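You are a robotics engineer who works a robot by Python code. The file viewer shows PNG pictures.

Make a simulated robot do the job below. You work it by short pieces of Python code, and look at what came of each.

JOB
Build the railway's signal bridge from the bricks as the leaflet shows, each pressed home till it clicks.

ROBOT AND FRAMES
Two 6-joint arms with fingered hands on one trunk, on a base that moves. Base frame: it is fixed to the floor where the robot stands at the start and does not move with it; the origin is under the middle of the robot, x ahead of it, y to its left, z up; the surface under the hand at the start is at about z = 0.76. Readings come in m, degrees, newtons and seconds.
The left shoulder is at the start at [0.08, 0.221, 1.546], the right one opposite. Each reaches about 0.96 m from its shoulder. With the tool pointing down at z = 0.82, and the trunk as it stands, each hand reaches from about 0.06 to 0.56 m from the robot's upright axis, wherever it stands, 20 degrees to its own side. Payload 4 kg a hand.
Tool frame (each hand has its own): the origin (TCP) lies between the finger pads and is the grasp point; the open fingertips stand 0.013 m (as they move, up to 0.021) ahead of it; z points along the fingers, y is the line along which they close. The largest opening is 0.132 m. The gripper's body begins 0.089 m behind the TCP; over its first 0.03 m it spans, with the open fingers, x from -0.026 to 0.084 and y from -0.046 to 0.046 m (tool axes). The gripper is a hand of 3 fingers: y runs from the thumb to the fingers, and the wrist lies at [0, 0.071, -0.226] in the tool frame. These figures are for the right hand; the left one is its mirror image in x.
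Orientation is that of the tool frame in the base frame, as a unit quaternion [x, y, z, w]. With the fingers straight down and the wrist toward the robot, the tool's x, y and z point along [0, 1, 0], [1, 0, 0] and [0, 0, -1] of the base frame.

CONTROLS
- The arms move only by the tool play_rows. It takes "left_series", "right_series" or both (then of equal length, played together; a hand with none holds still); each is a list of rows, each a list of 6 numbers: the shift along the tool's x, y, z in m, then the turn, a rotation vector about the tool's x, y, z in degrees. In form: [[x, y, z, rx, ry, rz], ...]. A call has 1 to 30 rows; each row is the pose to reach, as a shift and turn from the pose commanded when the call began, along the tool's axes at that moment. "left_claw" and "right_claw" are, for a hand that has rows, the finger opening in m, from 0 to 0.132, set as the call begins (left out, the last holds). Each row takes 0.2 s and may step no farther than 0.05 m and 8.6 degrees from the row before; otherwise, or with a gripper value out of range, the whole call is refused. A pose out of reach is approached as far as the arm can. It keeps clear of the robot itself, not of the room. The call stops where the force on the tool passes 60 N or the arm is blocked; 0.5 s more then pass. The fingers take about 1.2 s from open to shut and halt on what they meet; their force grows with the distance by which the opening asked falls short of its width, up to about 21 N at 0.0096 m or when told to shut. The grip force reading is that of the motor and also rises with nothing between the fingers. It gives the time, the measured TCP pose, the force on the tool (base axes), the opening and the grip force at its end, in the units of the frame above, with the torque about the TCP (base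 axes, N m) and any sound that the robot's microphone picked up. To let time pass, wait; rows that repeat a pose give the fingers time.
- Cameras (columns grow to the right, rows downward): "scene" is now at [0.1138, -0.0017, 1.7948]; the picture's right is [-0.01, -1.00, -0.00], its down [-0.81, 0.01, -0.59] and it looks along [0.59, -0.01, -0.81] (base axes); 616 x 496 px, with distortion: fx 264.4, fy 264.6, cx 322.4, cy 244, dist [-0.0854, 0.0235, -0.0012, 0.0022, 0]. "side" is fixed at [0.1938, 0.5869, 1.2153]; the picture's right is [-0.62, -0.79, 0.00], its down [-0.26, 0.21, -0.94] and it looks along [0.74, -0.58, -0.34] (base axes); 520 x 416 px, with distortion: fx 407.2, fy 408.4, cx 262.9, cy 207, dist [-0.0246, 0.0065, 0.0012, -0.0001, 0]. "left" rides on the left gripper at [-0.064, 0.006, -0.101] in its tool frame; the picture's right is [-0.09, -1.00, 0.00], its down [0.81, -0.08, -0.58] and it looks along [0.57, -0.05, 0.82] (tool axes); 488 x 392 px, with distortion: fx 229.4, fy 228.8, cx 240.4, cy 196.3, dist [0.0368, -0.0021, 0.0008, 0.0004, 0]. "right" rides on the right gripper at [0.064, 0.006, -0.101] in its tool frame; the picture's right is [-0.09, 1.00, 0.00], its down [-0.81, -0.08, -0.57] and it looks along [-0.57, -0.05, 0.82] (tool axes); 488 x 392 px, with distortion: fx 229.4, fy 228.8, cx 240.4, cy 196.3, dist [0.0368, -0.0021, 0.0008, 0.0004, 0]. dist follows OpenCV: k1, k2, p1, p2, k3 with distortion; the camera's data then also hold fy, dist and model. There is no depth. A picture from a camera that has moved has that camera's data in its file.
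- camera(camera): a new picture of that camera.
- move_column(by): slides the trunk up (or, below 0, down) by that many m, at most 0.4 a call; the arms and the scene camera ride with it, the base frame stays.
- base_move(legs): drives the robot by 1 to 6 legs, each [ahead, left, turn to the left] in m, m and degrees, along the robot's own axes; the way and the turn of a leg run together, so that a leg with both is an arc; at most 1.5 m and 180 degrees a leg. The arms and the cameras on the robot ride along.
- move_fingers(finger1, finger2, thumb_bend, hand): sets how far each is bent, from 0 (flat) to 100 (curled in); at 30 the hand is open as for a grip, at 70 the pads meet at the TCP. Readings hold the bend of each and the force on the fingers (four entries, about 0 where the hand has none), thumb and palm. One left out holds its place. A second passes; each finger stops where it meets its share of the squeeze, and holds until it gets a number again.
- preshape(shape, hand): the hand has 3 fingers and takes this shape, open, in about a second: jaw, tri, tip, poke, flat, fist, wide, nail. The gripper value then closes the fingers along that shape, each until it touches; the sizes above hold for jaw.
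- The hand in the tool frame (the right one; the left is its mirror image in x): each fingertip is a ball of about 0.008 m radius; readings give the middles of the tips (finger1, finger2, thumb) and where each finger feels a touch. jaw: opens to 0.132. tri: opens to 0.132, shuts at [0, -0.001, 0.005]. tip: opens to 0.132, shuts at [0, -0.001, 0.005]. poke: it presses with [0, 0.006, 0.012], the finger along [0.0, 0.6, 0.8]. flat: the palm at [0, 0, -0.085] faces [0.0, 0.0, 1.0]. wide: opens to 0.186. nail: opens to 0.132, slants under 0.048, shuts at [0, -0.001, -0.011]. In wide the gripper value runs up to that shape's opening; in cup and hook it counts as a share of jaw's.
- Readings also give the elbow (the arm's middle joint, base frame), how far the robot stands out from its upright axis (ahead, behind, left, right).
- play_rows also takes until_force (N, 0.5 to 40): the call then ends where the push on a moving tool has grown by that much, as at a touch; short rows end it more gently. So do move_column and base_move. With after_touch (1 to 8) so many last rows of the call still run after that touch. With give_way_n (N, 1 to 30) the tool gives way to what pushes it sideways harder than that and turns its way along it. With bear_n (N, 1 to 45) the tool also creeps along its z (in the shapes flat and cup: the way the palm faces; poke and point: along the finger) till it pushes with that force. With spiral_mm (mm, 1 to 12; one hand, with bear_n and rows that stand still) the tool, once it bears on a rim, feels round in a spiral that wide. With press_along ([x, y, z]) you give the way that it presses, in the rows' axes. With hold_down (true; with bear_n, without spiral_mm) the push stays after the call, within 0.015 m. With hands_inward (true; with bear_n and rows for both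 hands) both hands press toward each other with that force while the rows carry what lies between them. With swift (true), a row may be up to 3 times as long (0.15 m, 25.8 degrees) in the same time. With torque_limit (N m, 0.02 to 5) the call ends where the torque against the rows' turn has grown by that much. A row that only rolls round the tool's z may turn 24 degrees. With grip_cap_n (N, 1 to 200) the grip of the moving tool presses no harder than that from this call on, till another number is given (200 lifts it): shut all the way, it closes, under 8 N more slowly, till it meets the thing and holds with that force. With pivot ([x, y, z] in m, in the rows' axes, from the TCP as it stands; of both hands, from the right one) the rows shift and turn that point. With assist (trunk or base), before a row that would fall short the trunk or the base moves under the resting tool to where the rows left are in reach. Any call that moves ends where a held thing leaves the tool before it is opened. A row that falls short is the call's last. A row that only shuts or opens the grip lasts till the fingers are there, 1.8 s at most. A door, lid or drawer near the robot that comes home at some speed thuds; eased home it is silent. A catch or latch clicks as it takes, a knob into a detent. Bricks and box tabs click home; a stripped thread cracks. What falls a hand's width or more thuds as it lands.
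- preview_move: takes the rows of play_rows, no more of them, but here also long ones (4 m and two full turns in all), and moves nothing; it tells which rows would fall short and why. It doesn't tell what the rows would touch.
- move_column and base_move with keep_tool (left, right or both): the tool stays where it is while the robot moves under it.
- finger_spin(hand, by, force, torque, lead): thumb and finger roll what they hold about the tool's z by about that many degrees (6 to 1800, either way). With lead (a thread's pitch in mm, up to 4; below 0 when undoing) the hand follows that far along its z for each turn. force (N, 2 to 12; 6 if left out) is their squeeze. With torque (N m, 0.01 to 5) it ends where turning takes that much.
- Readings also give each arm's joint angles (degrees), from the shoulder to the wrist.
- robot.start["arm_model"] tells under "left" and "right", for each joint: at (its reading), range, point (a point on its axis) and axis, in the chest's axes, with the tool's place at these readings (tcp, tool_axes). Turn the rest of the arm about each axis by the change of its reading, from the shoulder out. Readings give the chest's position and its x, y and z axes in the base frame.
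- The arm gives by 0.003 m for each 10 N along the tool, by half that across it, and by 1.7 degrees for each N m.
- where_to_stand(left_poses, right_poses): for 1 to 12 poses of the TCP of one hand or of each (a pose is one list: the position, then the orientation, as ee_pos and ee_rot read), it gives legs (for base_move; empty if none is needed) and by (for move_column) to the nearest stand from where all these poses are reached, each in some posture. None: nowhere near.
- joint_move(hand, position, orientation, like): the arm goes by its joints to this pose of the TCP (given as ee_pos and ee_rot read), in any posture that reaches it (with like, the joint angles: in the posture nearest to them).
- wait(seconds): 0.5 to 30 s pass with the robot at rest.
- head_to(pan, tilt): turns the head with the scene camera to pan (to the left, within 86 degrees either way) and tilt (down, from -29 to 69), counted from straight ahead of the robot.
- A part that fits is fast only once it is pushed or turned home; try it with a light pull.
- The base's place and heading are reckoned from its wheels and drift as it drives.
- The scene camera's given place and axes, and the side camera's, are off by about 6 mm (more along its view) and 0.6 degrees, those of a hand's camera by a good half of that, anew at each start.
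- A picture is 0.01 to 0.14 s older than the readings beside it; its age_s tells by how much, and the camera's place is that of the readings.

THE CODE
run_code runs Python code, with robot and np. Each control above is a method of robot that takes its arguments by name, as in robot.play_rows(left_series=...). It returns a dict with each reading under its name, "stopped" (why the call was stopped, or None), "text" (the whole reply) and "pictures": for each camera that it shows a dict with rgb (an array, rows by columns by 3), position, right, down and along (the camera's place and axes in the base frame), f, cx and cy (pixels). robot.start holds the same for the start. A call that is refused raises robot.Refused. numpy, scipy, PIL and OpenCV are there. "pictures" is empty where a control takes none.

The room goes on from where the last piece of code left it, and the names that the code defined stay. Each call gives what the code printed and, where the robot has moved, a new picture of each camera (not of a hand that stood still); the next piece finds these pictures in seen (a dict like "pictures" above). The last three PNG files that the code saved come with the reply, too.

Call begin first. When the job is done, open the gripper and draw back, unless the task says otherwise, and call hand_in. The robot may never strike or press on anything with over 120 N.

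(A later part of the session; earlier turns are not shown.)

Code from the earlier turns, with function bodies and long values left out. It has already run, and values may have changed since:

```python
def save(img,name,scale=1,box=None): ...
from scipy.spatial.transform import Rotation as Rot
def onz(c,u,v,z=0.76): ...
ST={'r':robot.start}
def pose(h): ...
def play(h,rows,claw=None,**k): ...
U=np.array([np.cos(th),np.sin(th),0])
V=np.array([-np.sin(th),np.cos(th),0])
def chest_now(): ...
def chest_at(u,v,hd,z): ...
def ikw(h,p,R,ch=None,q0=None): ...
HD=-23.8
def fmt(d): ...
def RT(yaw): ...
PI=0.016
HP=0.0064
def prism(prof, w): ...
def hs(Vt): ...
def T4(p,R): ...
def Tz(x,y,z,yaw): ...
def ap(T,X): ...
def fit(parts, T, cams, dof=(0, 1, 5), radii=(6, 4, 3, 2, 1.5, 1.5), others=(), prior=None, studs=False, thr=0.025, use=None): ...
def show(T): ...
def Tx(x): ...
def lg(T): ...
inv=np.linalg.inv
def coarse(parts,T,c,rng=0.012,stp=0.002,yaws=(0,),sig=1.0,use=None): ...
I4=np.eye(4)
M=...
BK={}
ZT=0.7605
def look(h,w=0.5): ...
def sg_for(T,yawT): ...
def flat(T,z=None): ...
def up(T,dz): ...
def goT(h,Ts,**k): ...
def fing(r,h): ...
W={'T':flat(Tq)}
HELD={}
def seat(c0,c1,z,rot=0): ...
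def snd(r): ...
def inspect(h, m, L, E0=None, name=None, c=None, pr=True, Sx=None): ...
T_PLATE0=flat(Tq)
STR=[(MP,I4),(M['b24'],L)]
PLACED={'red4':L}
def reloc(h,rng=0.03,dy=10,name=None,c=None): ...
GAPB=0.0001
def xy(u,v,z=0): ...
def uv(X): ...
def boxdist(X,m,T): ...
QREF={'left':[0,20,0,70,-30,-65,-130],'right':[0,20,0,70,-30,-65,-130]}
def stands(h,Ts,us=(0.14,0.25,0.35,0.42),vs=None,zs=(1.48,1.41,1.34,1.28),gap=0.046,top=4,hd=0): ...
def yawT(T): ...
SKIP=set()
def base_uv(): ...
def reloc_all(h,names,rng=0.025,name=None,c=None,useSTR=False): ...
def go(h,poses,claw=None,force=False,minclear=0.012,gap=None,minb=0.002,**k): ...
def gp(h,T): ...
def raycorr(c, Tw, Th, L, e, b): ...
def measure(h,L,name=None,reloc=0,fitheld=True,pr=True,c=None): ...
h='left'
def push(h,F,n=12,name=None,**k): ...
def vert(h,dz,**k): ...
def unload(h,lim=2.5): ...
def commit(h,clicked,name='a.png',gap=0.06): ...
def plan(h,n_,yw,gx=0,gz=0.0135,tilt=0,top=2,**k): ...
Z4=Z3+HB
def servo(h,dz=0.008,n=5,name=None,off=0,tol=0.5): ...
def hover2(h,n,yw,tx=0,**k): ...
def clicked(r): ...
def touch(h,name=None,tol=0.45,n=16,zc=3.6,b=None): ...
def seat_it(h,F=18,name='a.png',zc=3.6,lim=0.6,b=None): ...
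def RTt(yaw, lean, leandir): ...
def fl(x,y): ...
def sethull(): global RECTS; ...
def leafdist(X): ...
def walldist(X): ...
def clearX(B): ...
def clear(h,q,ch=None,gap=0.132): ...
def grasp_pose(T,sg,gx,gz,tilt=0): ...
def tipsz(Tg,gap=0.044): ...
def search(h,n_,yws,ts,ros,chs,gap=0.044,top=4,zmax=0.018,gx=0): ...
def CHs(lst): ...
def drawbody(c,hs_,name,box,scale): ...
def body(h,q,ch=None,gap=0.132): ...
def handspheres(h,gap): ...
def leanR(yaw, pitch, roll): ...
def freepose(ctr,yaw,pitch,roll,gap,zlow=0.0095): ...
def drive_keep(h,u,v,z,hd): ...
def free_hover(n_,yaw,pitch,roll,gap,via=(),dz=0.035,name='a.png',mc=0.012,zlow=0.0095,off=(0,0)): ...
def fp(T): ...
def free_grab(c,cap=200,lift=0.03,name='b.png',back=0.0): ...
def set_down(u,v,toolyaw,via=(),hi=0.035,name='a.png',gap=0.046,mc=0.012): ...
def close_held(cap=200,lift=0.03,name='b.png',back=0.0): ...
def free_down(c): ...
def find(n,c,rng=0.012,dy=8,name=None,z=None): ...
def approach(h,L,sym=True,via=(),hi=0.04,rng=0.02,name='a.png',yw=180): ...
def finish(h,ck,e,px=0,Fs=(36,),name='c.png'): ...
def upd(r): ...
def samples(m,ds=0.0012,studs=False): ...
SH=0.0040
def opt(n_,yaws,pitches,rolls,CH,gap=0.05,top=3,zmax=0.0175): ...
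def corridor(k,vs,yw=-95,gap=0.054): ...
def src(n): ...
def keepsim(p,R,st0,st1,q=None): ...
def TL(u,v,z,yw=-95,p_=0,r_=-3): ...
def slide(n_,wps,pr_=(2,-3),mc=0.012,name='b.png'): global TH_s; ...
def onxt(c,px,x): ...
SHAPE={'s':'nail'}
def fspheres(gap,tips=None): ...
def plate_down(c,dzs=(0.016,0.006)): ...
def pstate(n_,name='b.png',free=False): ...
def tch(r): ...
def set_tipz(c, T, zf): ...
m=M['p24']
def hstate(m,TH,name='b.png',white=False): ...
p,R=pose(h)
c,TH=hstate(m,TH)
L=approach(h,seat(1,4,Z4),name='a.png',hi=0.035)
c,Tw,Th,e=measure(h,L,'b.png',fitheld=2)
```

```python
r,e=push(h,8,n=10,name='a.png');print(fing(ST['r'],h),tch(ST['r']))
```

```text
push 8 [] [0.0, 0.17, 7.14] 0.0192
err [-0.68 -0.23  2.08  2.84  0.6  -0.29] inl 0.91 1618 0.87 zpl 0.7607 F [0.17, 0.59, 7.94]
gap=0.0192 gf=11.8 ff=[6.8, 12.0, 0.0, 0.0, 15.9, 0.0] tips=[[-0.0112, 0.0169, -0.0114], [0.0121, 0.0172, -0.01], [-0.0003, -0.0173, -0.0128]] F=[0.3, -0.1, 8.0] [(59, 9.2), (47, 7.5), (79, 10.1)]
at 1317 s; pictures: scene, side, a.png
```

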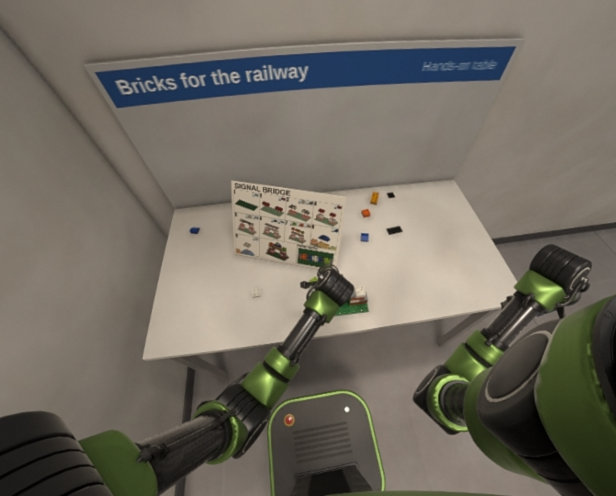

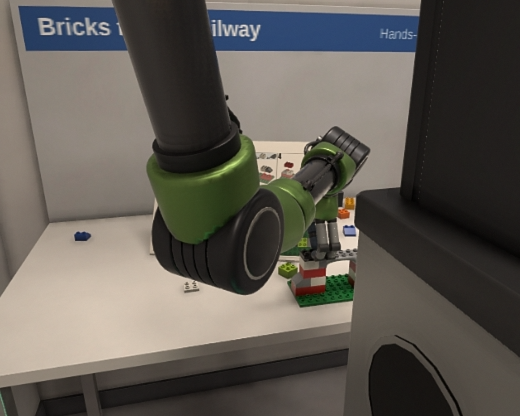

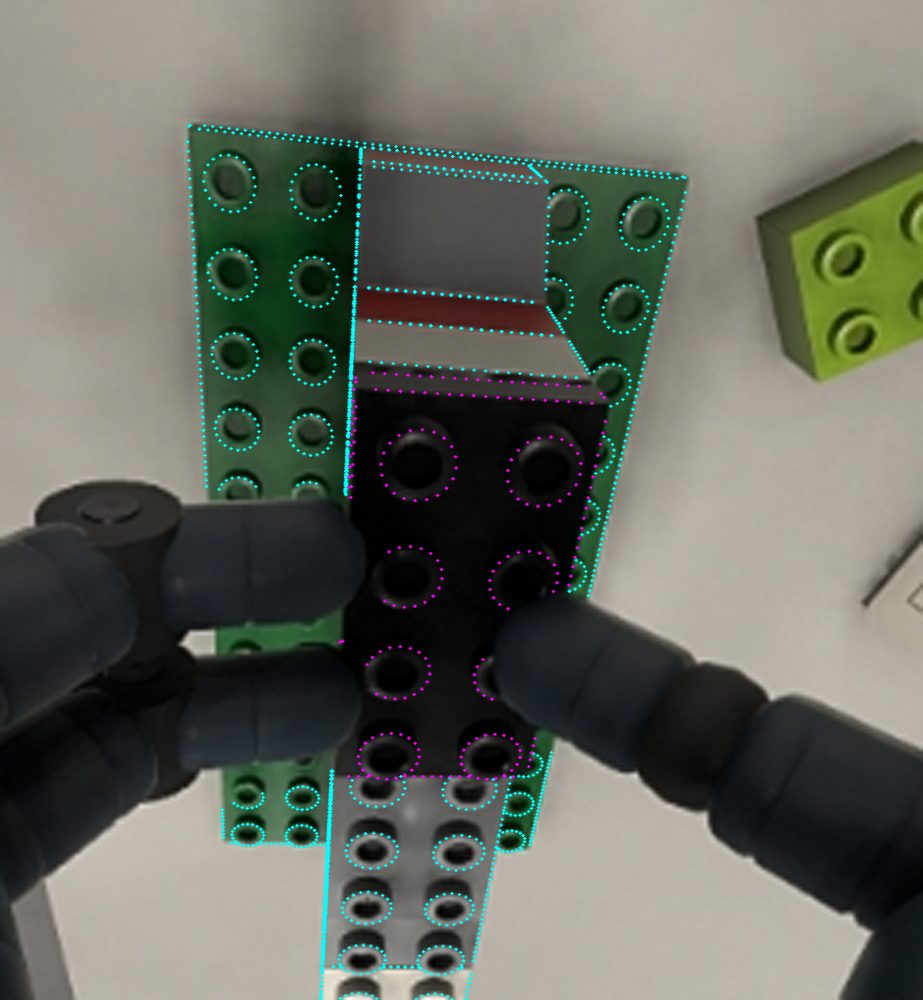

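```python
Fz=unload(h,lim=2.0);r=play(h,[[0]*6]*5,0.042,grip_cap_n=200);print(Fz,snd(r),fing(r,h))
c,Tw,E=inspect(h,M['p24'],L,Tx(e*[0,0,1,0,0,0]),'a.png')
r=vert(h,0.06);print(snd(r))
c,Tw,E=inspect(h,M['p24'],L,E,'b.png')
```

```text
1.81 [] gap=0.0425 gf=0.0 ff=[0.3, 14.2, 0.1, 0.0, 0.0, 0.0] tips=[[-0.0119, 0.0289, -0.0109], [0.0121, 0.0295, -0.0106], [0.0003, -0.0302, -0.0118]] F=[-1.7, 0.7, 3.9]
seat err [ 0.25  0.67  5.86 -0.67  0.17 -1.5 ] inl 0.25 0.23 93
[]
seat err [ 0.33  1.83  0.85 -0.94 -0.63 -2.24] inl 0.17 0.26 76
at 1325 s; pictures: scene, left, side, a.png, b.png
```

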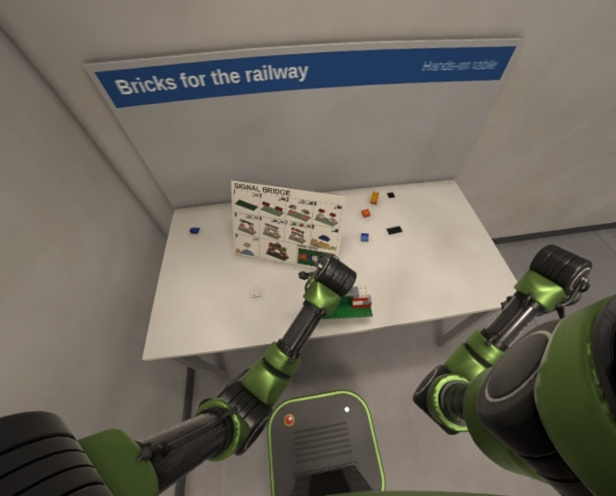

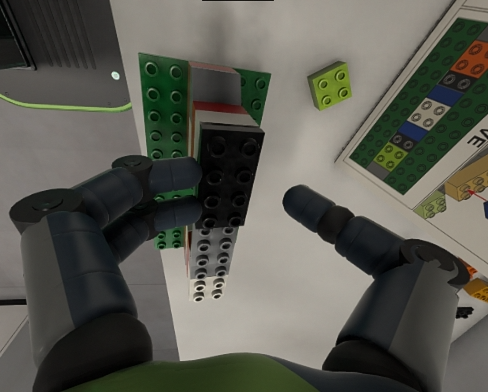

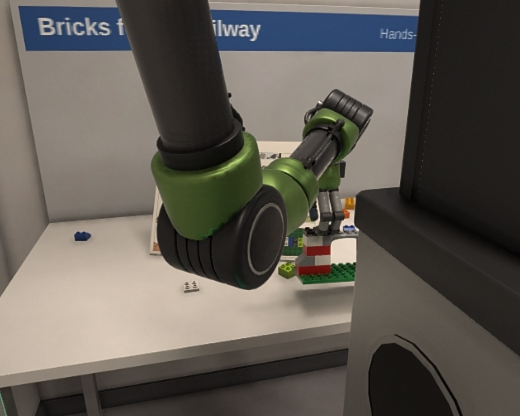

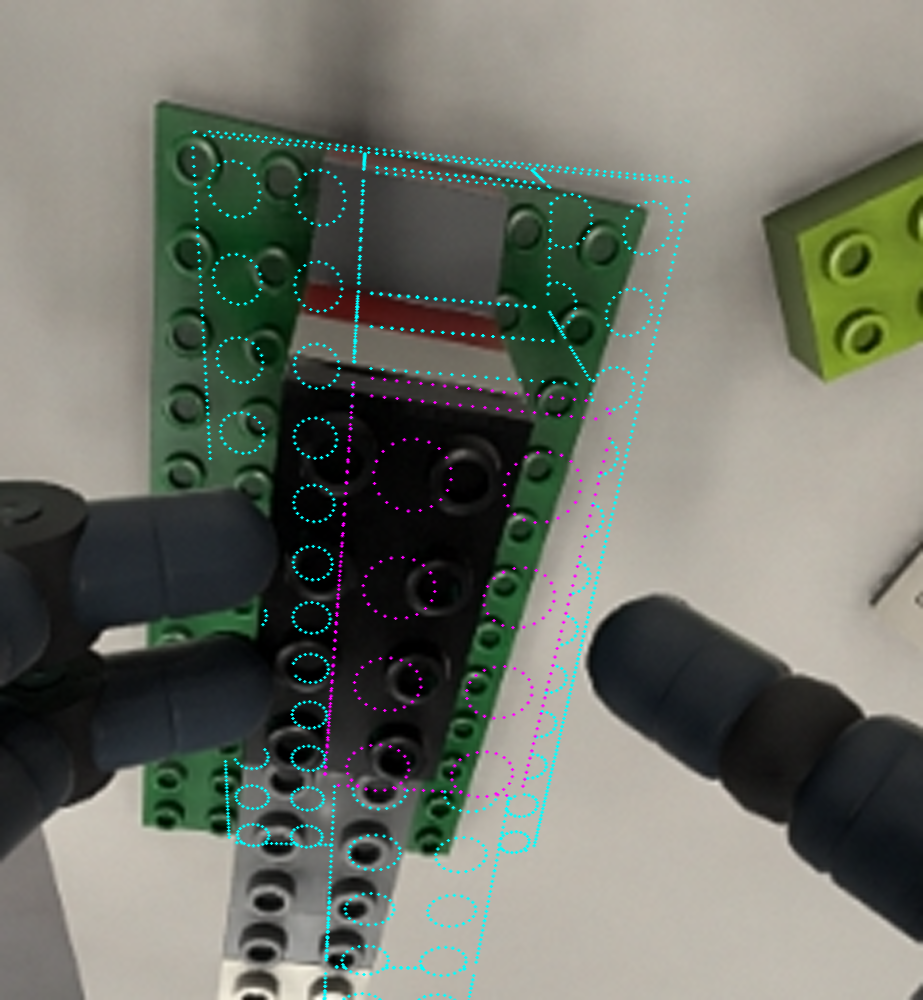

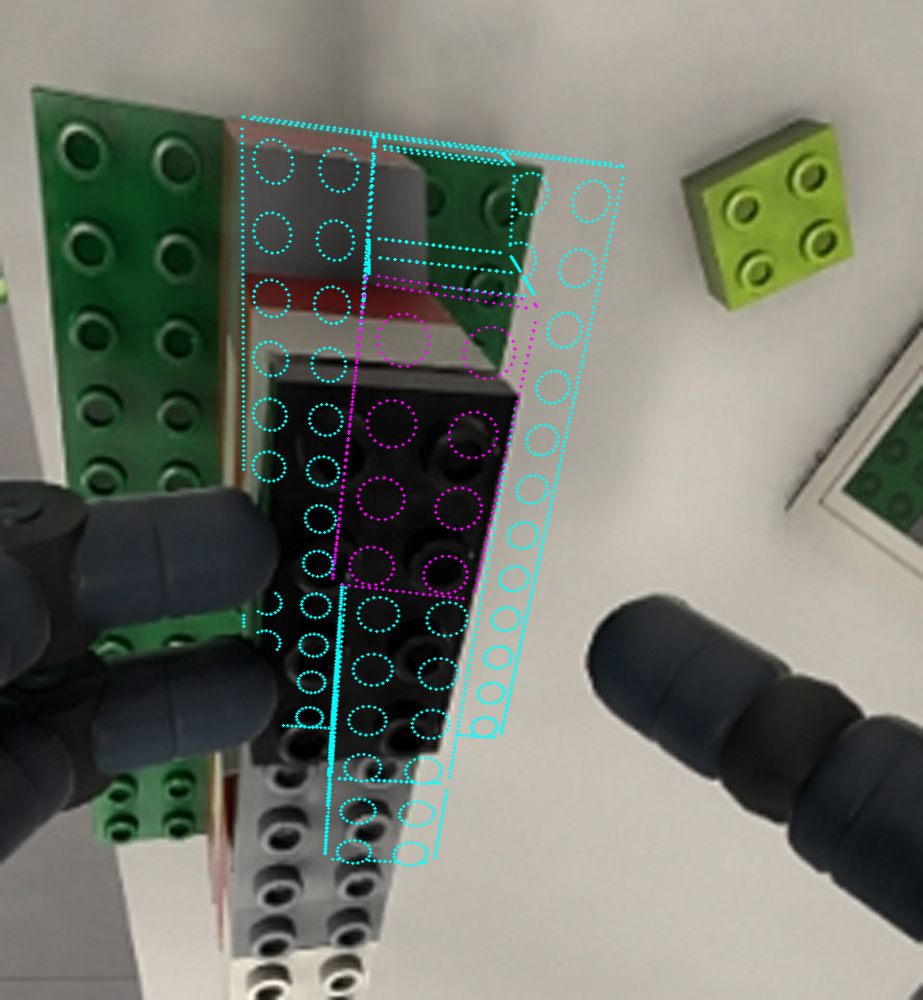

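```python
print(fing(ST['r'],h),tch(ST['r']),ST['r'][h+'_mean force'])
v_=pose(h)[1].T@[0,0,-1.];z0=pose(h)[0][2]
r=play(h,[np.r_[v_*0.002*(i+1),0,0,0] for i in range(22)],until_force=3);print(snd(r),pose(h)[0][2]-z0,fing(r,h))
c=look(h);save(c['rgb'],'a.png',2);print(ST['r'][h+'_mean force'])
```

```text
gap=0.0414 gf=0.1 ff=[0.0, 13.4, 0.1, 0.0, 0.0, 0.0] tips=[[-0.012, 0.0292, -0.0101], [0.0118, 0.0292, -0.011], [0.0003, -0.0302, -0.0118]] F=[0.2, -0.4, -1.9] [None, (60, 9.5), None] [0.25, 0.04, -1.63]
[] -0.042099999999999915 gap=0.0414 gf=0.1 ff=[0.1, 4.3, 0.1, 0.1, 0.1, 0.1] tips=[[-0.012, 0.0292, -0.0101], [0.0123, 0.029, -0.0095], [0.0003, -0.0302, -0.0118]] F=[0.1, -0.2, -0.6]
[0.49, 0.19, -0.25]
at 1331 s; pictures: scene, left, side, a.png
```

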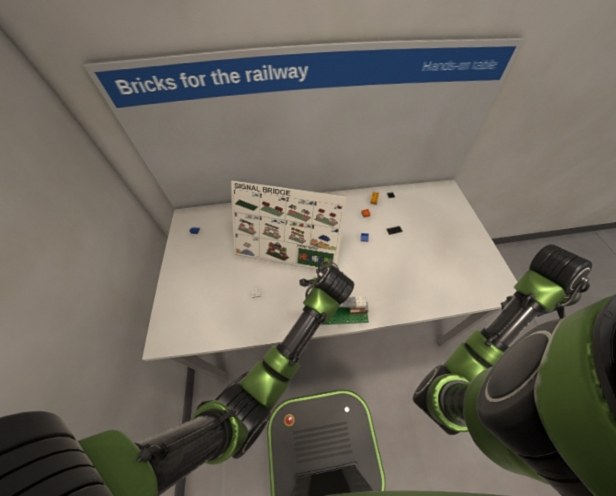

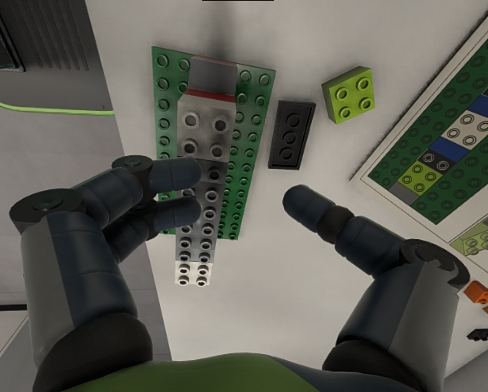

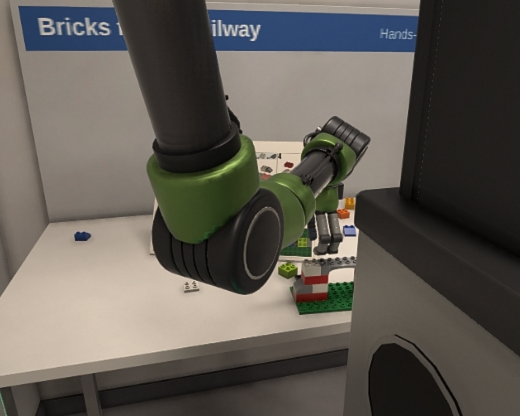

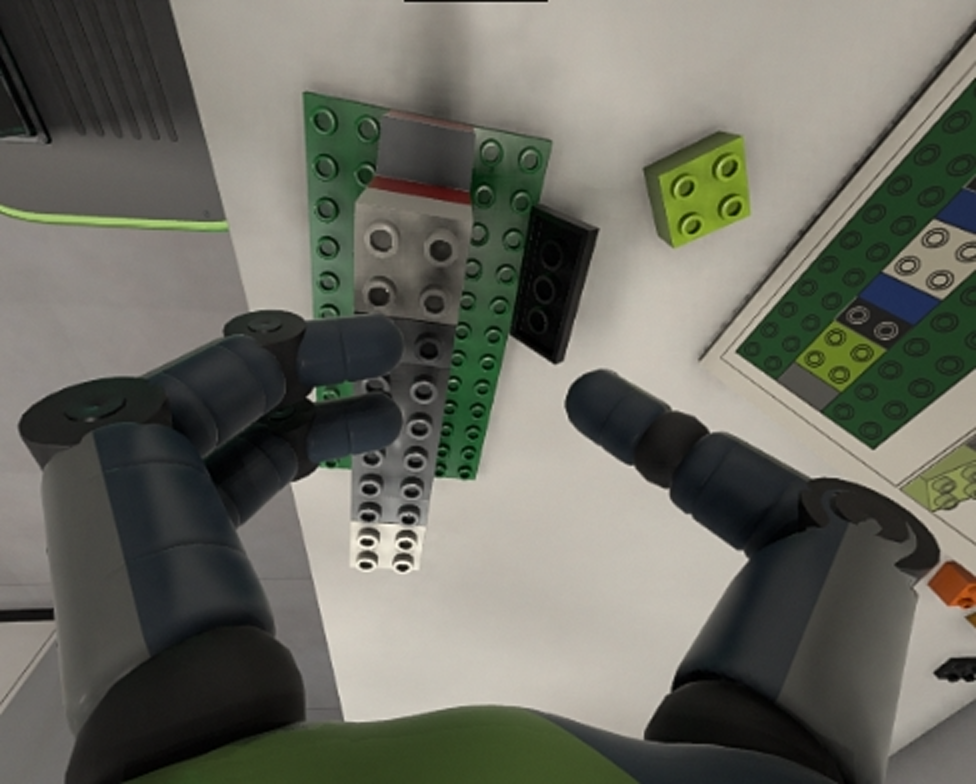

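```python
r=upd(robot.wait(seconds=1));print(fing(r,h))
assert max(r[h+'_finger forces'])<0.6
r=vert(h,0.045);print(snd(r),fing(r,h))
r=upd(robot.preshape(shape='jaw',hand=h));SHAPE['s']='jaw';r=play(h,[[0]*6]*5,0.07,grip_cap_n=200)
HELD.pop(h,None)
c=look(h);W['T']=flat(T_PLATE0)
Tw,s=coarse(STR,flat(W['T']),c,0.045,0.002,np.arange(-12,12.1,1.0));W['T']=Tw
c,Tw=reloc(h,0.004,2,'a.png',c=c);print(show(T_PLATE0))
for n_,L_ in PLACED.items():
    m_=[mm for mm,ll in STR if ll is L_][0];others=[(a,Tw@l) for a,l in STR if l is not L_]
    try:
        Tb,i2=fit([(m_,I4)],Tw@L_,[c],dof=range(6),radii=(2,1.5,1.2),others=others,prior=[1,1,1,1,1,1]);print(n_,lg(inv(Tw@L_)@Tb).round(1),i2['inl'],i2['n'])
    except Exception as ex:print(n_,'hidden')
s_=robot.camera(camera='side')['pictures']['side']['rgb'];save(s_,'b.png',7,box=(260,230,380,330))
```

```text
gap=0.0419 gf=0.1 ff=[0.1, 0.0, 0.1, 0.0, 0.1, 0.1] tips=[[-0.012, 0.0292, -0.0101], [0.0126, 0.0292, -0.011], [0.0003, -0.0302, -0.0118]] F=[0.2, 0.2, 0.0]
[] gap=0.0419 gf=0.1 ff=[0.0, 0.0, 0.1, 0.0, 0.0, 0.0] tips=[[-0.012, 0.0292, -0.0101], [0.0126, 0.0292, -0.011], [0.0003, -0.0302, -0.0118]] F=[-0.6, -0.3, -0.6]
plate uvz=[0.6044 0.2854 0.7599] tilt=[0.06 0.  ] yawT=-96.57 0.82 1189 from start 34.8 mm
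uvz=[0.6386 0.279  0.7605] tilt=[0. 0.] yawT=-90.98
red4 hidden
red1 [-0.5  0.   0.   0.  -0.   0. ] 1.0 24
greyR hidden
w3 hidden
greyL [-0.3  0.1  0.1 -0.   0.1  0. ] 0.97 102
w1 hidden
red2 hidden
red3 [-0.1 -0.4  0.1  0.1  0.3 -0.1] 0.87 74
arch [-0.1  0.   0.2 -0.2  0.6  0.1] 0.94 344
w2 [-0.4  0.  -0.1  0.  -0.4  0.1] 1.0 78
w4 [-0.1  0.2 -0.7 -0.1 -0.1  0. ] 0.92 139
at 1338 s; pictures: scene, left, side, a.png, b.png
```

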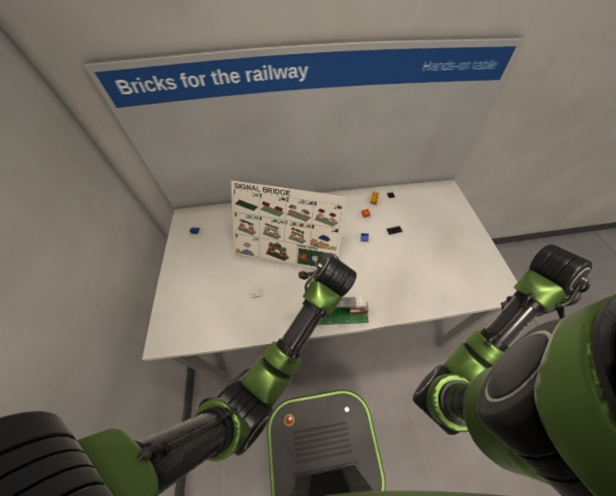

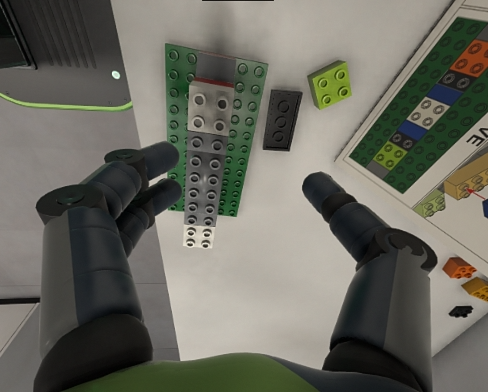

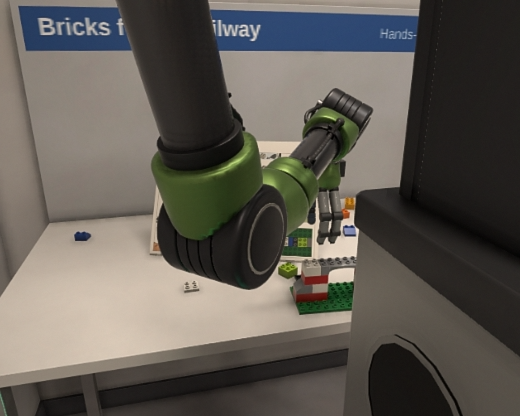

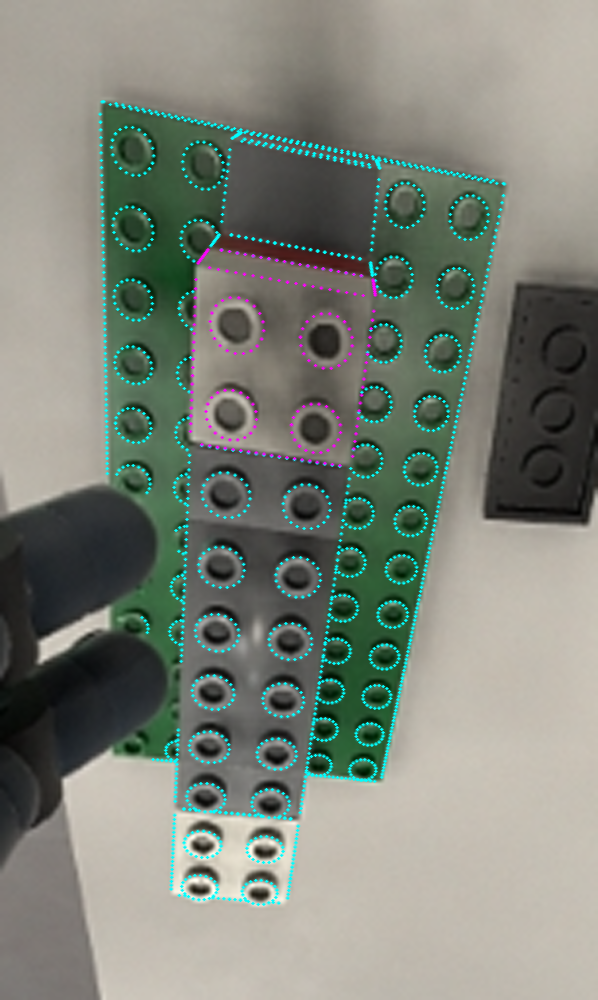

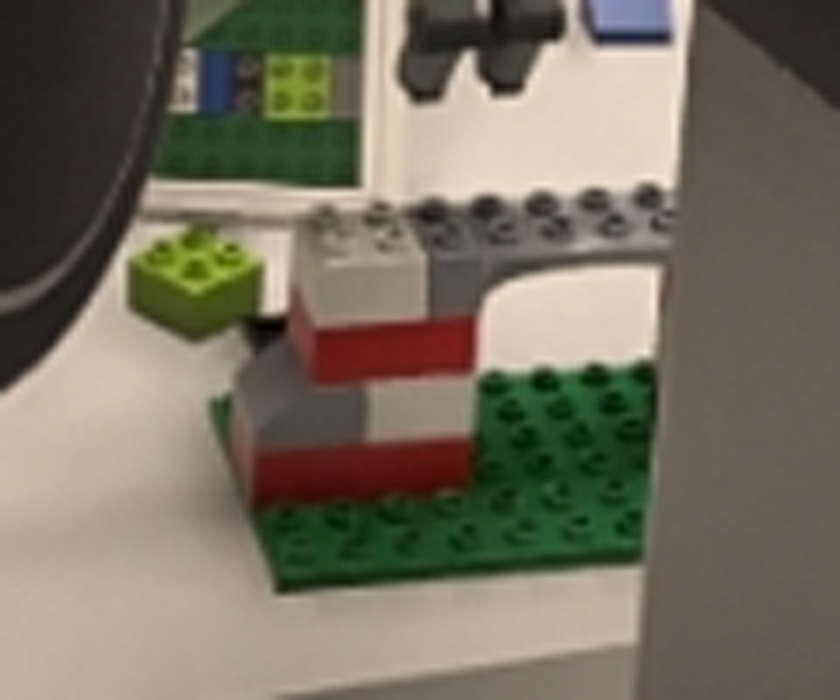

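```python
a_=2*PI-GAPB;w_=PI-GAPB
Vt,E_=prism([(-a_,SH),(a_,SH),(a_,SH+HP),(-a_,SH+HP)],w_)
M['p24u']=dict(E=E_,sol=[hs(Vt)],st=np.zeros((0,3)),h=SH+HP,nx=4,kind='plate')
P0=onz(c,281,120,ZT+0.0104);print(uv(P0))
BK['blackL']=dict(k='p24u',T=Tz(P0[0],P0[1],ZT,HD-90))
T,inf=find('blackL',c,0.008,12,'b.png');BK['blackL']['T']=T
T,inf=find('lime',c,0.008,8);BK['lime']['T']=T
print('in build frame',lg(inv(W['T'])@BK['blackL']['T']).round(1),lg(inv(W['T'])@BK['lime']['T']).round(1))
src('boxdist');print(QREF,[ (np.round(r_,0)) for r_ in robot.start['arm_model']['right']['range']],[ (np.round(r_,0)) for r_ in robot.start['arm_model']['left']['range']]);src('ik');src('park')
```

```text
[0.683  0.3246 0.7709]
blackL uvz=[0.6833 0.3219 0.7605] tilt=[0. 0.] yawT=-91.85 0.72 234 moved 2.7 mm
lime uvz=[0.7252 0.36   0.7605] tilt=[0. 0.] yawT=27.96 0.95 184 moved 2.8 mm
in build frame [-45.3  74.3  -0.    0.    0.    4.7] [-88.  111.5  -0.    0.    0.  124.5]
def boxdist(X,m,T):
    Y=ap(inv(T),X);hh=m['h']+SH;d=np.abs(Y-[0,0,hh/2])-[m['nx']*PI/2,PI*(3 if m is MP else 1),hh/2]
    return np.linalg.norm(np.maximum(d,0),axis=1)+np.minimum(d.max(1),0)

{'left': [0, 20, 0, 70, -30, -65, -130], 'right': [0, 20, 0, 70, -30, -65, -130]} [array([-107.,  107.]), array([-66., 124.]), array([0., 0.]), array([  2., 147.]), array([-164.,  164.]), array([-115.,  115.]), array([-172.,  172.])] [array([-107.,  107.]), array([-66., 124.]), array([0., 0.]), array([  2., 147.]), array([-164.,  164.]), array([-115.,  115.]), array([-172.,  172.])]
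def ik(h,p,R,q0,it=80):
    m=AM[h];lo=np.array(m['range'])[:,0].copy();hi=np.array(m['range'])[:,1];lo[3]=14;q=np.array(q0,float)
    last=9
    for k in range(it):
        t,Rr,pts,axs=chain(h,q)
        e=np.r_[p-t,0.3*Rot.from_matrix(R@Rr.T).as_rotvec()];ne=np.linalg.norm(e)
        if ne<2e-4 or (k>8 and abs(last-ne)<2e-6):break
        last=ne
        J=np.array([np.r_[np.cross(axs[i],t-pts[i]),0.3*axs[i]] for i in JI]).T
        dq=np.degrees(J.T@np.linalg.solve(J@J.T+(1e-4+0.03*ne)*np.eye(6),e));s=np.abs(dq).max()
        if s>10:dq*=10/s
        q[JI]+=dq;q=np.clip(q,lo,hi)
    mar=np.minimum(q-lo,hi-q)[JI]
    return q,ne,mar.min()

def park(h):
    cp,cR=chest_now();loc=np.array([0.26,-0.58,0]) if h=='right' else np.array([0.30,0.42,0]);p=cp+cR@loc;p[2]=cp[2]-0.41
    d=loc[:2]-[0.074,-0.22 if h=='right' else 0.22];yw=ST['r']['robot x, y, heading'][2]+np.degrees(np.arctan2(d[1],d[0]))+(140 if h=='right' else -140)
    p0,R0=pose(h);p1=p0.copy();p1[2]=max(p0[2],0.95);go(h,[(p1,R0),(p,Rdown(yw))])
at 1338 s; pictures: b.png
```

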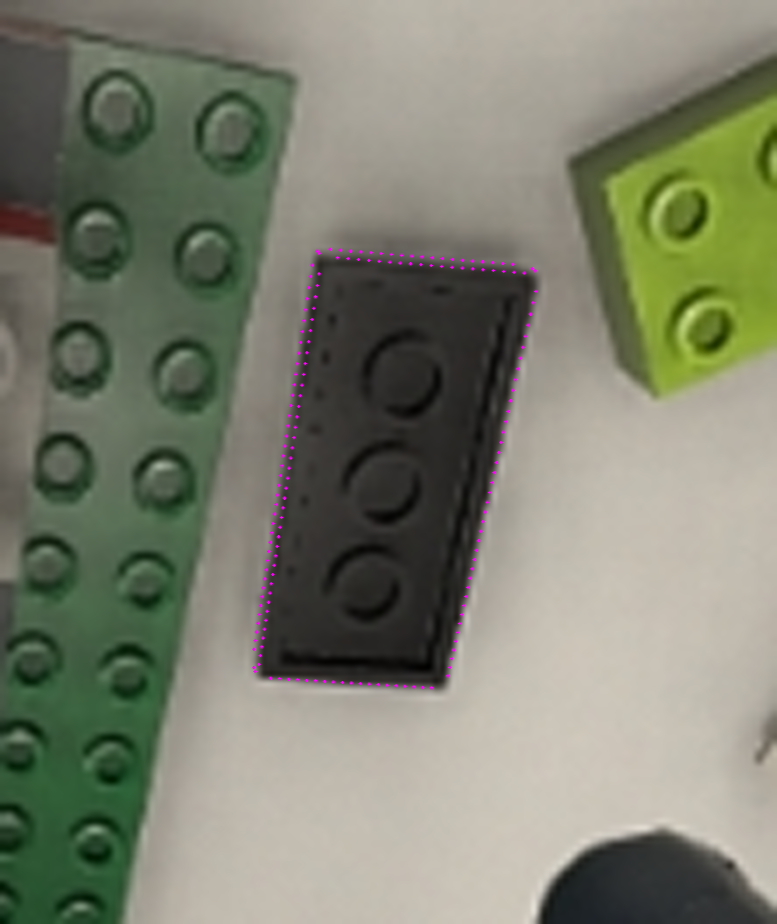

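```python
import itertools,time
def armdist(ql,qr,ch=None,gl=0.046,gr=0.064):
    A=body('left',ql,ch,gl);B=body('right',qr,ch,gr);return (np.linalg.norm(A[:,None,:3]-B[None,:,:3],axis=2)-A[:,None,3]-B[None,:,3]).min()
def Rfrom(z,y):
    z=z/np.linalg.norm(z);y=y-z*(y@z);y/=np.linalg.norm(y);return np.stack([np.cross(y,z),y,z],1)
ch=chest_now();Zv=np.array([0,0,1.])
qr0,e,mg=ikw('right',xy(0.66,0.20,0.93),RT(110),ch,[0,20,0,70,-30,-65,-130]);print(qr0.round(),e,mg)
ql0,e,mg=ikw('left',xy(0.64,0.58,0.93),RT(-150),ch,[0,20,0,70,-30,-65,-130]);print(ql0.round(),e,mg)
def track(hh,q,pa,Ra,pb,Rb,n=8):
    rv=Rot.from_matrix(Ra.T@Rb).as_rotvec();mm=99
    for s in np.linspace(0,1,n+1)[1:]:
        q,e,mg=ikw(hh,pa+(pb-pa)*s,Ra@Rot.from_rotvec(rv*s).as_matrix(),ch,q)
        if e>1.5e-3:return q,-1
        mm=min(mm,mg,abs(q[5])-5)
    return q,mm
t0=time.time();out=[]
for Hh in[(0.62,0.50,0.90),(0.62,0.42,0.95)]:
  P=xy(*Hh)
  for az in(70,90,110):
    zr=U*np.cos(np.radians(az))+V*np.sin(np.radians(az));side=np.cross(Zv,zr)
    RR={};LL={}
    for ro in range(0,360,45):
        y=Zv*np.cos(np.radians(ro))+side*np.sin(np.radians(ro))
        RR[ro]=track('right',qr0,xy(0.66,0.20,0.93),RT(110),P,Rfrom(zr,y));LL[ro]=track('left',ql0,xy(0.64,0.58,0.93),RT(-150),P,Rfrom(-zr,y))
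    print(Hh,az,'R',{k:round(v[1]) for k,v in RR.items()},'L',{k:round(v[1]) for k,v in LL.items()})
print(time.time()-t0)
```

```text
[ -10.    6.    0.  107.  -40. -102. -112.] 1.240383823021293e-05 12.972465936443925
[ -15.   -1.    0.  115.  -27.  -84. -140.] 4.319365932966609e-06 30.57141976632704
(0.62, 0.5, 0.9) 70 R {0: 9, 45: 15, 90: -1, 135: 7, 180: -1, 225: -1, 270: -1, 315: -1} L {0: 10, 45: 17, 90: -1, 135: -1, 180: -1, 225: -1, 270: -1, 315: -1}
(0.62, 0.5, 0.9) 90 R {0: 7, 45: 15, 90: -1, 135: -1, 180: -4, 225: -1, 270: -1, 315: -1} L {0: 15, 45: 27, 90: -1, 135: -1, 180: -1, 225: -1, 270: -1, 315: -1}
(0.62, 0.5, 0.9) 110 R {0: 6, 45: 14, 90: -1, 135: -1, 180: -1, 225: -1, 270: -1, 315: -1} L {0: 21, 45: 30, 90: -1, 135: -1, 180: -1, 225: -1, 270: -1, 315: 0}
(0.62, 0.42, 0.95) 70 R {0: 7, 45: 15, 90: -1, 135: 5, 180: 10, 225: -1, 270: -1, 315: -1} L {0: 7, 45: 26, 90: -1, 135: -1, 180: -1, 225: -1, 270: -1, 315: -1}
(0.62, 0.42, 0.95) 90 R {0: 5, 45: 14, 90: -1, 135: -1, 180: -1, 225: -1, 270: -1, 315: -1} L {0: 13, 45: 29, 90: -1, 135: -1, 180: -1, 225: -1, 270: -1, 315: -1}
(0.62, 0.42, 0.95) 110 R {0: 2, 45: 14, 90: -1, 135: -1, 180: -1, 225: -1, 270: -1, 315: -1} L {0: 18, 45: 29, 90: -1, 135: -1, 180: -1, 225: 1, 270: -1, 315: -1}
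2.1192846298217773
at 1338 s; pictures: none, as the robot has not moved
```

```python
rng=np.random.default_rng(1);out=[];t0=time.time()
def iks(hh,p,R):
    best=None
    for q0 in([0,20,0,70,-30,-65,-130],[0,20,0,70,60,-65,-60],[0,20,0,70,-100,-65,-100],[0,20,0,70,60,-65,60]):
        q,e,mg=ikw(hh,p,R,ch,q0)
        if e<1e-3 and q[5]<-15:
            mg=min(mg,-q[5]-10)
            if best is None or mg>best[0]:best=(mg,q)
            if mg>20:break
    return best
while time.time()-t0<45:
    Hh=(rng.uniform(0.6,0.72),rng.uniform(0.35,0.65),rng.uniform(0.88,1.0));az=rng.uniform(30,150);el=rng.uniform(-40,40);ro=rng.uniform(-180,180);P=xy(*Hh)
    d=U*np.cos(np.radians(az))+V*np.sin(np.radians(az));zr=d*np.cos(np.radians(el))+Zv*np.sin(np.radians(el));side=np.cross(Zv,d);upv=np.cross(zr,side)
    y=upv*np.cos(np.radians(ro))+side*np.sin(np.radians(ro));Rr=Rfrom(zr,y)
    br=iks('right',P,Rr)
    if br is None or br[0]<12:continue
    for s in(1,-1):
        Rl=Rfrom(-zr,s*Rr[:,0]);bl=iks('left',P,Rl)
        if bl is None or bl[0]<12:continue
        cr=clear('right',br[1],ch,0.064);cl=clear('left',bl[1],ch,0.046)
        mc=min(min(cr.values()),min(cl.values()))
        if mc<0.04:continue
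        out.append((min(br[0],bl[0]),Hh,az,el,ro,s,mc,br[1],bl[1]))
out.sort(key=lambda a:-a[0]);print(len(out))
for a in out[:14]:print(round(a[0]),np.round(a[1],2),'az %d el %d ro %d s %d mc %.3f'%a[2:7],a[7].round(),a[8].round())
```

```text
21
35 [0.63 0.52 0.95] az 89 el -6 ro 27 s 1 mc 0.069 [-15.  -0.   0.  94.  41. -64. -96.] [ 16.   2.   0.  67. 118. -80. 135.]
35 [0.61 0.64 0.94] az 122 el 2 ro 40 s 1 mc 0.092 [ -26.   24.    0.   54.   65.  -66. -137.] [ 38. -13.   0.  85. 121. -74. 118.]
30 [0.64 0.63 1.  ] az 149 el -36 ro 117 s -1 mc 0.094 [-27.  41.   0.  44.  78. -85. 134.] [  22.  -20.    0.   91.  114.  -40. -142.]
25 [0.69 0.38 0.99] az 110 el -35 ro 121 s -1 mc 0.060 [  3.  15.   0.  85.  79. -82. 147.] [ -10.    0.    0.   73.  108.  -42. -140.]
24 [0.61 0.39 0.97] az 114 el -25 ro 117 s -1 mc 0.070 [  4.   4.   0.  89.  86. -84. 148.] [ -11.  -16.    0.   91.   91.  -36. -124.]
23 [0.64 0.45 0.98] az 68 el 19 ro -47 s 1 mc 0.040 [ -3.   0.   0.  79.  80. -92. -57.] [   1.    9.    0.   94.   44.  -89. -134.]
23 [0.63 0.58 0.96] az 133 el -28 ro 130 s -1 mc 0.087 [-20.  27.   0.  56.  91. -83. 126.] [  20.  -19.    0.   89.  105.  -44. -149.]
22 [0.71 0.55 0.99] az 72 el -6 ro -47 s 1 mc 0.150 [-15.  14.   0.  81.  59. -93. -27.] [  16.   24.    0.   59.   67.  -92. -146.]
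21 [0.69 0.5  0.97] az 73 el 3 ro -47 s 1 mc 0.082 [ -8.  10.   0.  78.  67. -94. -41.] [  10.   16.    0.   74.   59.  -88. -140.]
20 [0.69 0.39 0.98] az 129 el -25 ro 45 s -1 mc 0.066 [  -2.   24.    0.   75.   42.  -94. -152.] [ -7.  -0.   0.  76.  90. -70. -65.]
20 [0.65 0.61 0.92] az 85 el -1 ro -63 s 1 mc 0.072 [-22.  23.   0.  51.  70. -94. -39.] [  27.   13.    0.   68.   55.  -95. -136.]
20 [0.72 0.43 0.98] az 102 el 24 ro 46 s 1 mc 0.051 [   0.   23.    0.   46.   91.  -73. -152.] [  0.   2.   0.  91.  96. -52. 127.]
19 [0.68 0.48 0.93] az 114 el -15 ro 4 s 1 mc 0.049 [ -11.   25.    0.   64.   35.  -94. -105.] [  2.  -5.   0.  70. 145. -48. 129.]
19 [0.6  0.45 0.99] az 124 el -9 ro 128 s -1 mc 0.096 [ -4.  13.   0.  70. 106. -91. 136.] [ -7. -27.   0. 113.  49. -29. -96.]
at 1338 s; pictures: none, as the robot has not moved
```

```python
def HO(Hh,az,el,ro):
    d=U*np.cos(np.radians(az))+V*np.sin(np.radians(az));zr=d*np.cos(np.radians(el))+Zv*np.sin(np.radians(el));side=np.cross(Zv,d);upv=np.cross(zr,side)
    y=upv*np.cos(np.radians(ro))+side*np.sin(np.radians(ro));Rr=Rfrom(zr,y);return xy(*Hh),Rr,Rfrom(-zr,Rr[:,0])
out=[];t0=time.time()
while time.time()-t0<20:
    Hh=(rng.uniform(0.67,0.72),rng.uniform(0.52,0.66),rng.uniform(0.88,0.94));az=rng.uniform(60,100);el=rng.uniform(-15,15);ro=rng.uniform(-70,-35)
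    P,Rr,Rl=HO(Hh,az,el,ro)
    qr,e1,m1=ikw('right',P,Rr,ch,[-15,14,0,81,59,-93,-27]);ql,e2,m2=ikw('left',P,Rl,ch,[16,24,0,59,67,-92,-146])
    ql2,e3,m3=ikw('left',P-Rl[:,2]*0.07,Rl,ch,ql);qr2,e4,m4=ikw('right',P-Rr[:,2]*0.05,Rr,ch,qr)
    if max(e1,e2,e3,e4)>1e-3:continue
    mc=min(min(clear('right',qr,ch,0.064).values()),min(clear('left',ql,ch,0.046).values()));mg=min(m1,m2,m3,m4)
    out.append((min(mg,22)+min(mc,0.07)*300-Hh[2]*60,mg,Hh,az,el,ro,mc,qr,ql))
out.sort(key=lambda a:-a[0])
for a in out[:5]:print(round(a[1]),np.round(a[2],3),'az %d el %d ro %d mc %.3f'%a[3:7],a[7].round(),a[8].round())
# right hand end grip
Tb=BK['blackL']['T']
def endgrip(Tb,yw,z=0.0105):
    T=Tb@Tz(0,0,0,90);return grasp_pose(T,sg_for(T,yw),0,z)
SKIP.add('blackL')
for dz in(0.10,0.04,0.0):
    Tg=up(endgrip(Tb,88),dz);q,e,mg=ikw('right',Tg[:3,3],Tg[:3,:3],ch,qr0);print(dz,round(yawT(Tg)),q.round(),round(mg),fmt(clear('right',q,ch,0.076)))
SKIP.clear()
```

```text
21 [0.672 0.613 0.919] az 86 el 5 ro -49 mc 0.074 [-21.  29.   0.  38.  69. -88. -60.] [  26.   13.    0.   72.   56.  -86. -145.]
19 [0.686 0.621 0.927] az 80 el 0 ro -65 mc 0.083 [-22.  27.   0.  43.  74. -90. -39.] [  24.   23.    0.   55.   52.  -96. -138.]
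19 [0.674 0.585 0.919] az 88 el 4 ro -42 mc 0.070 [-18.  26.   0.  44.  64. -90. -64.] [  23.    9.    0.   75.   61.  -80. -149.]
20 [0.674 0.619 0.915] az 83 el 5 ro -53 mc 0.060 [-22.  28.   0.  37.  72. -86. -57.] [  25.   16.    0.   66.   54.  -89. -146.]
19 [0.685 0.586 0.916] az 78 el 2 ro -56 mc 0.062 [-18.  22.   0.  50.  71. -88. -47.] [  20.   20.    0.   59.   55.  -90. -145.]
0.1 88 [ -23.   18.    0.   82.  -39. -114.  -77.] 1 leaf=0.111 back=0.472 wall=0.643 table=0.102 bricks=0.042
0.04 88 [ -23.   18.    0.   72.  -37. -107.  -70.] 8 leaf=0.080 back=0.470 wall=0.644 table=0.042 bricks=0.020
0.0 88 [ -23.   19.    0.   64.  -36. -101.  -65.] 14 leaf=0.067 back=0.468 wall=0.644 table=0.003 bricks=-0.001
at 1338 s; pictures: none, as the robot has not moved
```

```python
def partclear(hh,Tg,gap):
    Hs=handspheres(hh,gap);X=ap(Tg,Hs[:,:3]);r=Hs[:,3];o={}
    o['lime']=(boxdist(X,M['b22'],BK['lime']['T'])-r).min();o['base']=(boxdist(X,STR[0][0],W['T'])-r).min();o['build']=min((boxdist(X,m_,W['T']@l)-r).min() for m_,l in STR[1:]);o['leaf']=(leafdist(X)-r).min();return o
for hh,yw in(('right',88),('left',-92)):
  for gap in(0.070,0.076):
    for sx in(0,-0.002,-0.004):
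        Tg=T4(U*sx,np.eye(3))@endgrip(Tb,yw);print(hh,gap,sx,fmt(partclear(hh,Tg,gap)))
(u0,v0),a=base_uv()
for hh,yw in(('right',88),('left',-92)):
  for z in(1.42,1.47,1.52):
    s=[]
    for dz in(0.12,0.04,0):
        Tg=up(endgrip(Tb,yw),dz);q,e,mg=ikw(hh,Tg[:3,3],Tg[:3,:3],chest_at(u0,v0,a,z),qr0);s.append(round(mg) if e<1e-3 else -1)
    print(hh,z,s,q.round())
```

```text
right 0.07 0 lime=-0.002 base=0.003 build=0.014 leaf=0.067
right 0.07 -0.002 lime=0.000 base=0.001 build=0.014 leaf=0.069
right 0.07 -0.004 lime=0.002 base=-0.001 build=0.014 leaf=0.071
right 0.076 0 lime=-0.001 base=0.002 build=0.014 leaf=0.067
right 0.076 -0.002 lime=0.001 base=0.001 build=0.014 leaf=0.069
right 0.076 -0.004 lime=0.003 base=-0.001 build=0.014 leaf=0.071
left 0.07 0 lime=0.010 base=0.010 build=0.014 leaf=0.055
left 0.07 -0.002 lime=0.012 base=0.008 build=0.014 leaf=0.057
left 0.07 -0.004 lime=0.014 base=0.006 build=0.014 leaf=0.059
left 0.076 0 lime=0.010 base=0.010 build=0.014 leaf=0.055
left 0.076 -0.002 lime=0.012 base=0.008 build=0.014 leaf=0.057
left 0.076 -0.004 lime=0.014 base=0.006 build=0.014 leaf=0.059
right 1.42 [-1, 8, 14] [ -23.   18.    0.   65.  -36. -101.  -66.]
right 1.47 [4, 15, 22] [-23.  21.   0.  52. -35. -93. -60.]
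right 1.52 [11, 24, 15] [-23.  29.   0.  29. -36. -81. -51.]
left 1.42 [-1, 12, -1] [-41.  48.   0.  14. -30. -89. -43.]
left 1.47 [6, -1, -1] [-41.  46.   0.  14. -30. -82. -40.]
left 1.52 [15, -1, -1] [-41.  44.   0.  14. -31. -76. -37.]
at 1338 s; pictures: none, as the robot has not moved
```

```python
SKIP.add('blackL');Tg=endgrip(Tb,-92)
Tsd=Tz(*xy(0.66,0.48,ZT),HD+0)
res=stands('left',[Tg,up(Tg,0.11),up(endgrip(Tsd,-180),0.1),endgrip(Tsd,-180)],us=(0.12,0.16,0.2,0.25),vs=(0.2,0.25,0.3,0.36,0.42),zs=(1.44,1.47,1.50,1.53),gap=0.074,top=6)
res=stands('right',[endgrip(Tsd,180),up(endgrip(Tsd,180),0.12)],us=(0.15,0.2),vs=(0.3,0.36,0.42),zs=(1.42,1.47,1.50),gap=0.074,top=6)
SKIP.clear()
```

```text
u=0.25 v=0.36 z=1.53 margin=5 leaf=0.055 back=0.460 wall=0.414 table=0.003 bricks=0.010 [ -21.  -10.    0.   80.  -24.  -34. -143.]
  u=0.25 v=0.30 z=1.53 margin=4 leaf=0.055 back=0.463 wall=0.485 table=0.003 bricks=0.010 [  -9.  -13.    0.   82.  -12.  -30. -163.]
  u=0.20 v=0.30 z=1.53 margin=2 leaf=0.055 back=0.462 wall=0.493 table=0.003 bricks=0.010 [  -8.   -5.    0.   75.  -10.  -31. -166.]
  u=0.20 v=0.30 z=1.50 margin=2 leaf=0.055 back=0.464 wall=0.493 table=0.003 bricks=0.010 [  -8.   -7.    0.   83.   -8.  -36. -167.]
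  u=0.20 v=0.30 z=1.47 margin=1 leaf=0.055 back=0.465 wall=0.492 table=0.003 bricks=0.010 [  -8.   -9.    0.   89.   -7.  -41. -169.]
  u=0.16 v=0.30 z=1.50 margin=0 leaf=0.055 back=0.463 wall=0.497 table=0.003 bricks=0.010 [  -7.   -1.    0.   76.   -7.  -36. -169.]
  u=0.15 v=0.30 z=1.42 margin=36 leaf=0.109 back=0.470 wall=0.559 table=0.003 bricks=0.041 [ -48.   25.    0.   75.  -30.  -73. -130.]
  u=0.15 v=0.36 z=1.42 margin=36 leaf=0.109 back=0.470 wall=0.557 table=0.003 bricks=0.041 [ -43.   18.    0.   85.  -27.  -74. -136.]
  u=0.15 v=0.36 z=1.47 margin=36 leaf=0.109 back=0.470 wall=0.558 table=0.003 bricks=0.041 [ -44.   18.    0.   78.  -29.  -67. -132.]
  u=0.15 v=0.42 z=1.42 margin=30 leaf=0.109 back=0.470 wall=0.555 table=0.003 bricks=0.041 [ -38.   12.    0.   94.  -24.  -74. -142.]
  u=0.15 v=0.42 z=1.47 margin=34 leaf=0.109 back=0.470 wall=0.556 table=0.003 bricks=0.041 [ -38.   11.    0.   87.  -25.  -67. -138.]
  u=0.15 v=0.42 z=1.50 margin=33 leaf=0.109 back=0.470 wall=0.557 table=0.003 bricks=0.041 [ -38.   11.    0.   81.  -26.  -62. -136.]
at 1338 s; pictures: none, as the robot has not moved
```

```python
SKIP.add('blackL');res=stands('left',[Tg,up(Tg,0.11)],us=(0.15,0.2,0.25),vs=(0.25,0.3,0.36),zs=(1.47,1.50,1.53),gap=0.074,top=4);SKIP.clear()
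u,v,z=res[0][1:4]
go(h,[(xy(0.66,0.34,0.92),RT(-150))],claw=0.074)
drive_keep(h,u,v,z,0)
goT(h,[up(endgrip(BK['blackL']['T'],-92),0.11)])
c=reloc_all(h,['blackL','lime'],useSTR=True,name='a.png')
```

```text
u=0.15 v=0.25 z=1.50 margin=11 leaf=0.055 back=0.465 wall=0.547 table=0.003 bricks=0.010 [ -26.   20.    0.   68.  -37. -104.  -70.]
  u=0.20 v=0.25 z=1.53 margin=11 leaf=0.055 back=0.464 wall=0.547 table=0.003 bricks=0.010 [ -29.   13.    0.   73.  -36. -104.  -66.]
  u=0.20 v=0.30 z=1.53 margin=10 leaf=0.055 back=0.462 wall=0.497 table=0.003 bricks=0.010 [ -34.   17.    0.   67.  -34. -105.  -61.]
  u=0.15 v=0.25 z=1.47 margin=7 leaf=0.055 back=0.467 wall=0.547 table=0.003 bricks=0.010 [ -26.   19.    0.   74.  -38. -108.  -73.]
keep check 22 leaf=0.148 back=0.478 wall=0.382 table=0.147 bricks=0.060
[]
stand [0.1524 0.2474] 0.8 1.498 tool [0.6586 0.338  0.9203] [-24.5, 3.6, 0.0, 95.9, -32.4, -75.4, -124.6]
map shift [-1.5 -0.1  0.   0.   0.  -0.1] 0.76 767
at 1347 s; pictures: scene, right, left, side, a.png
```

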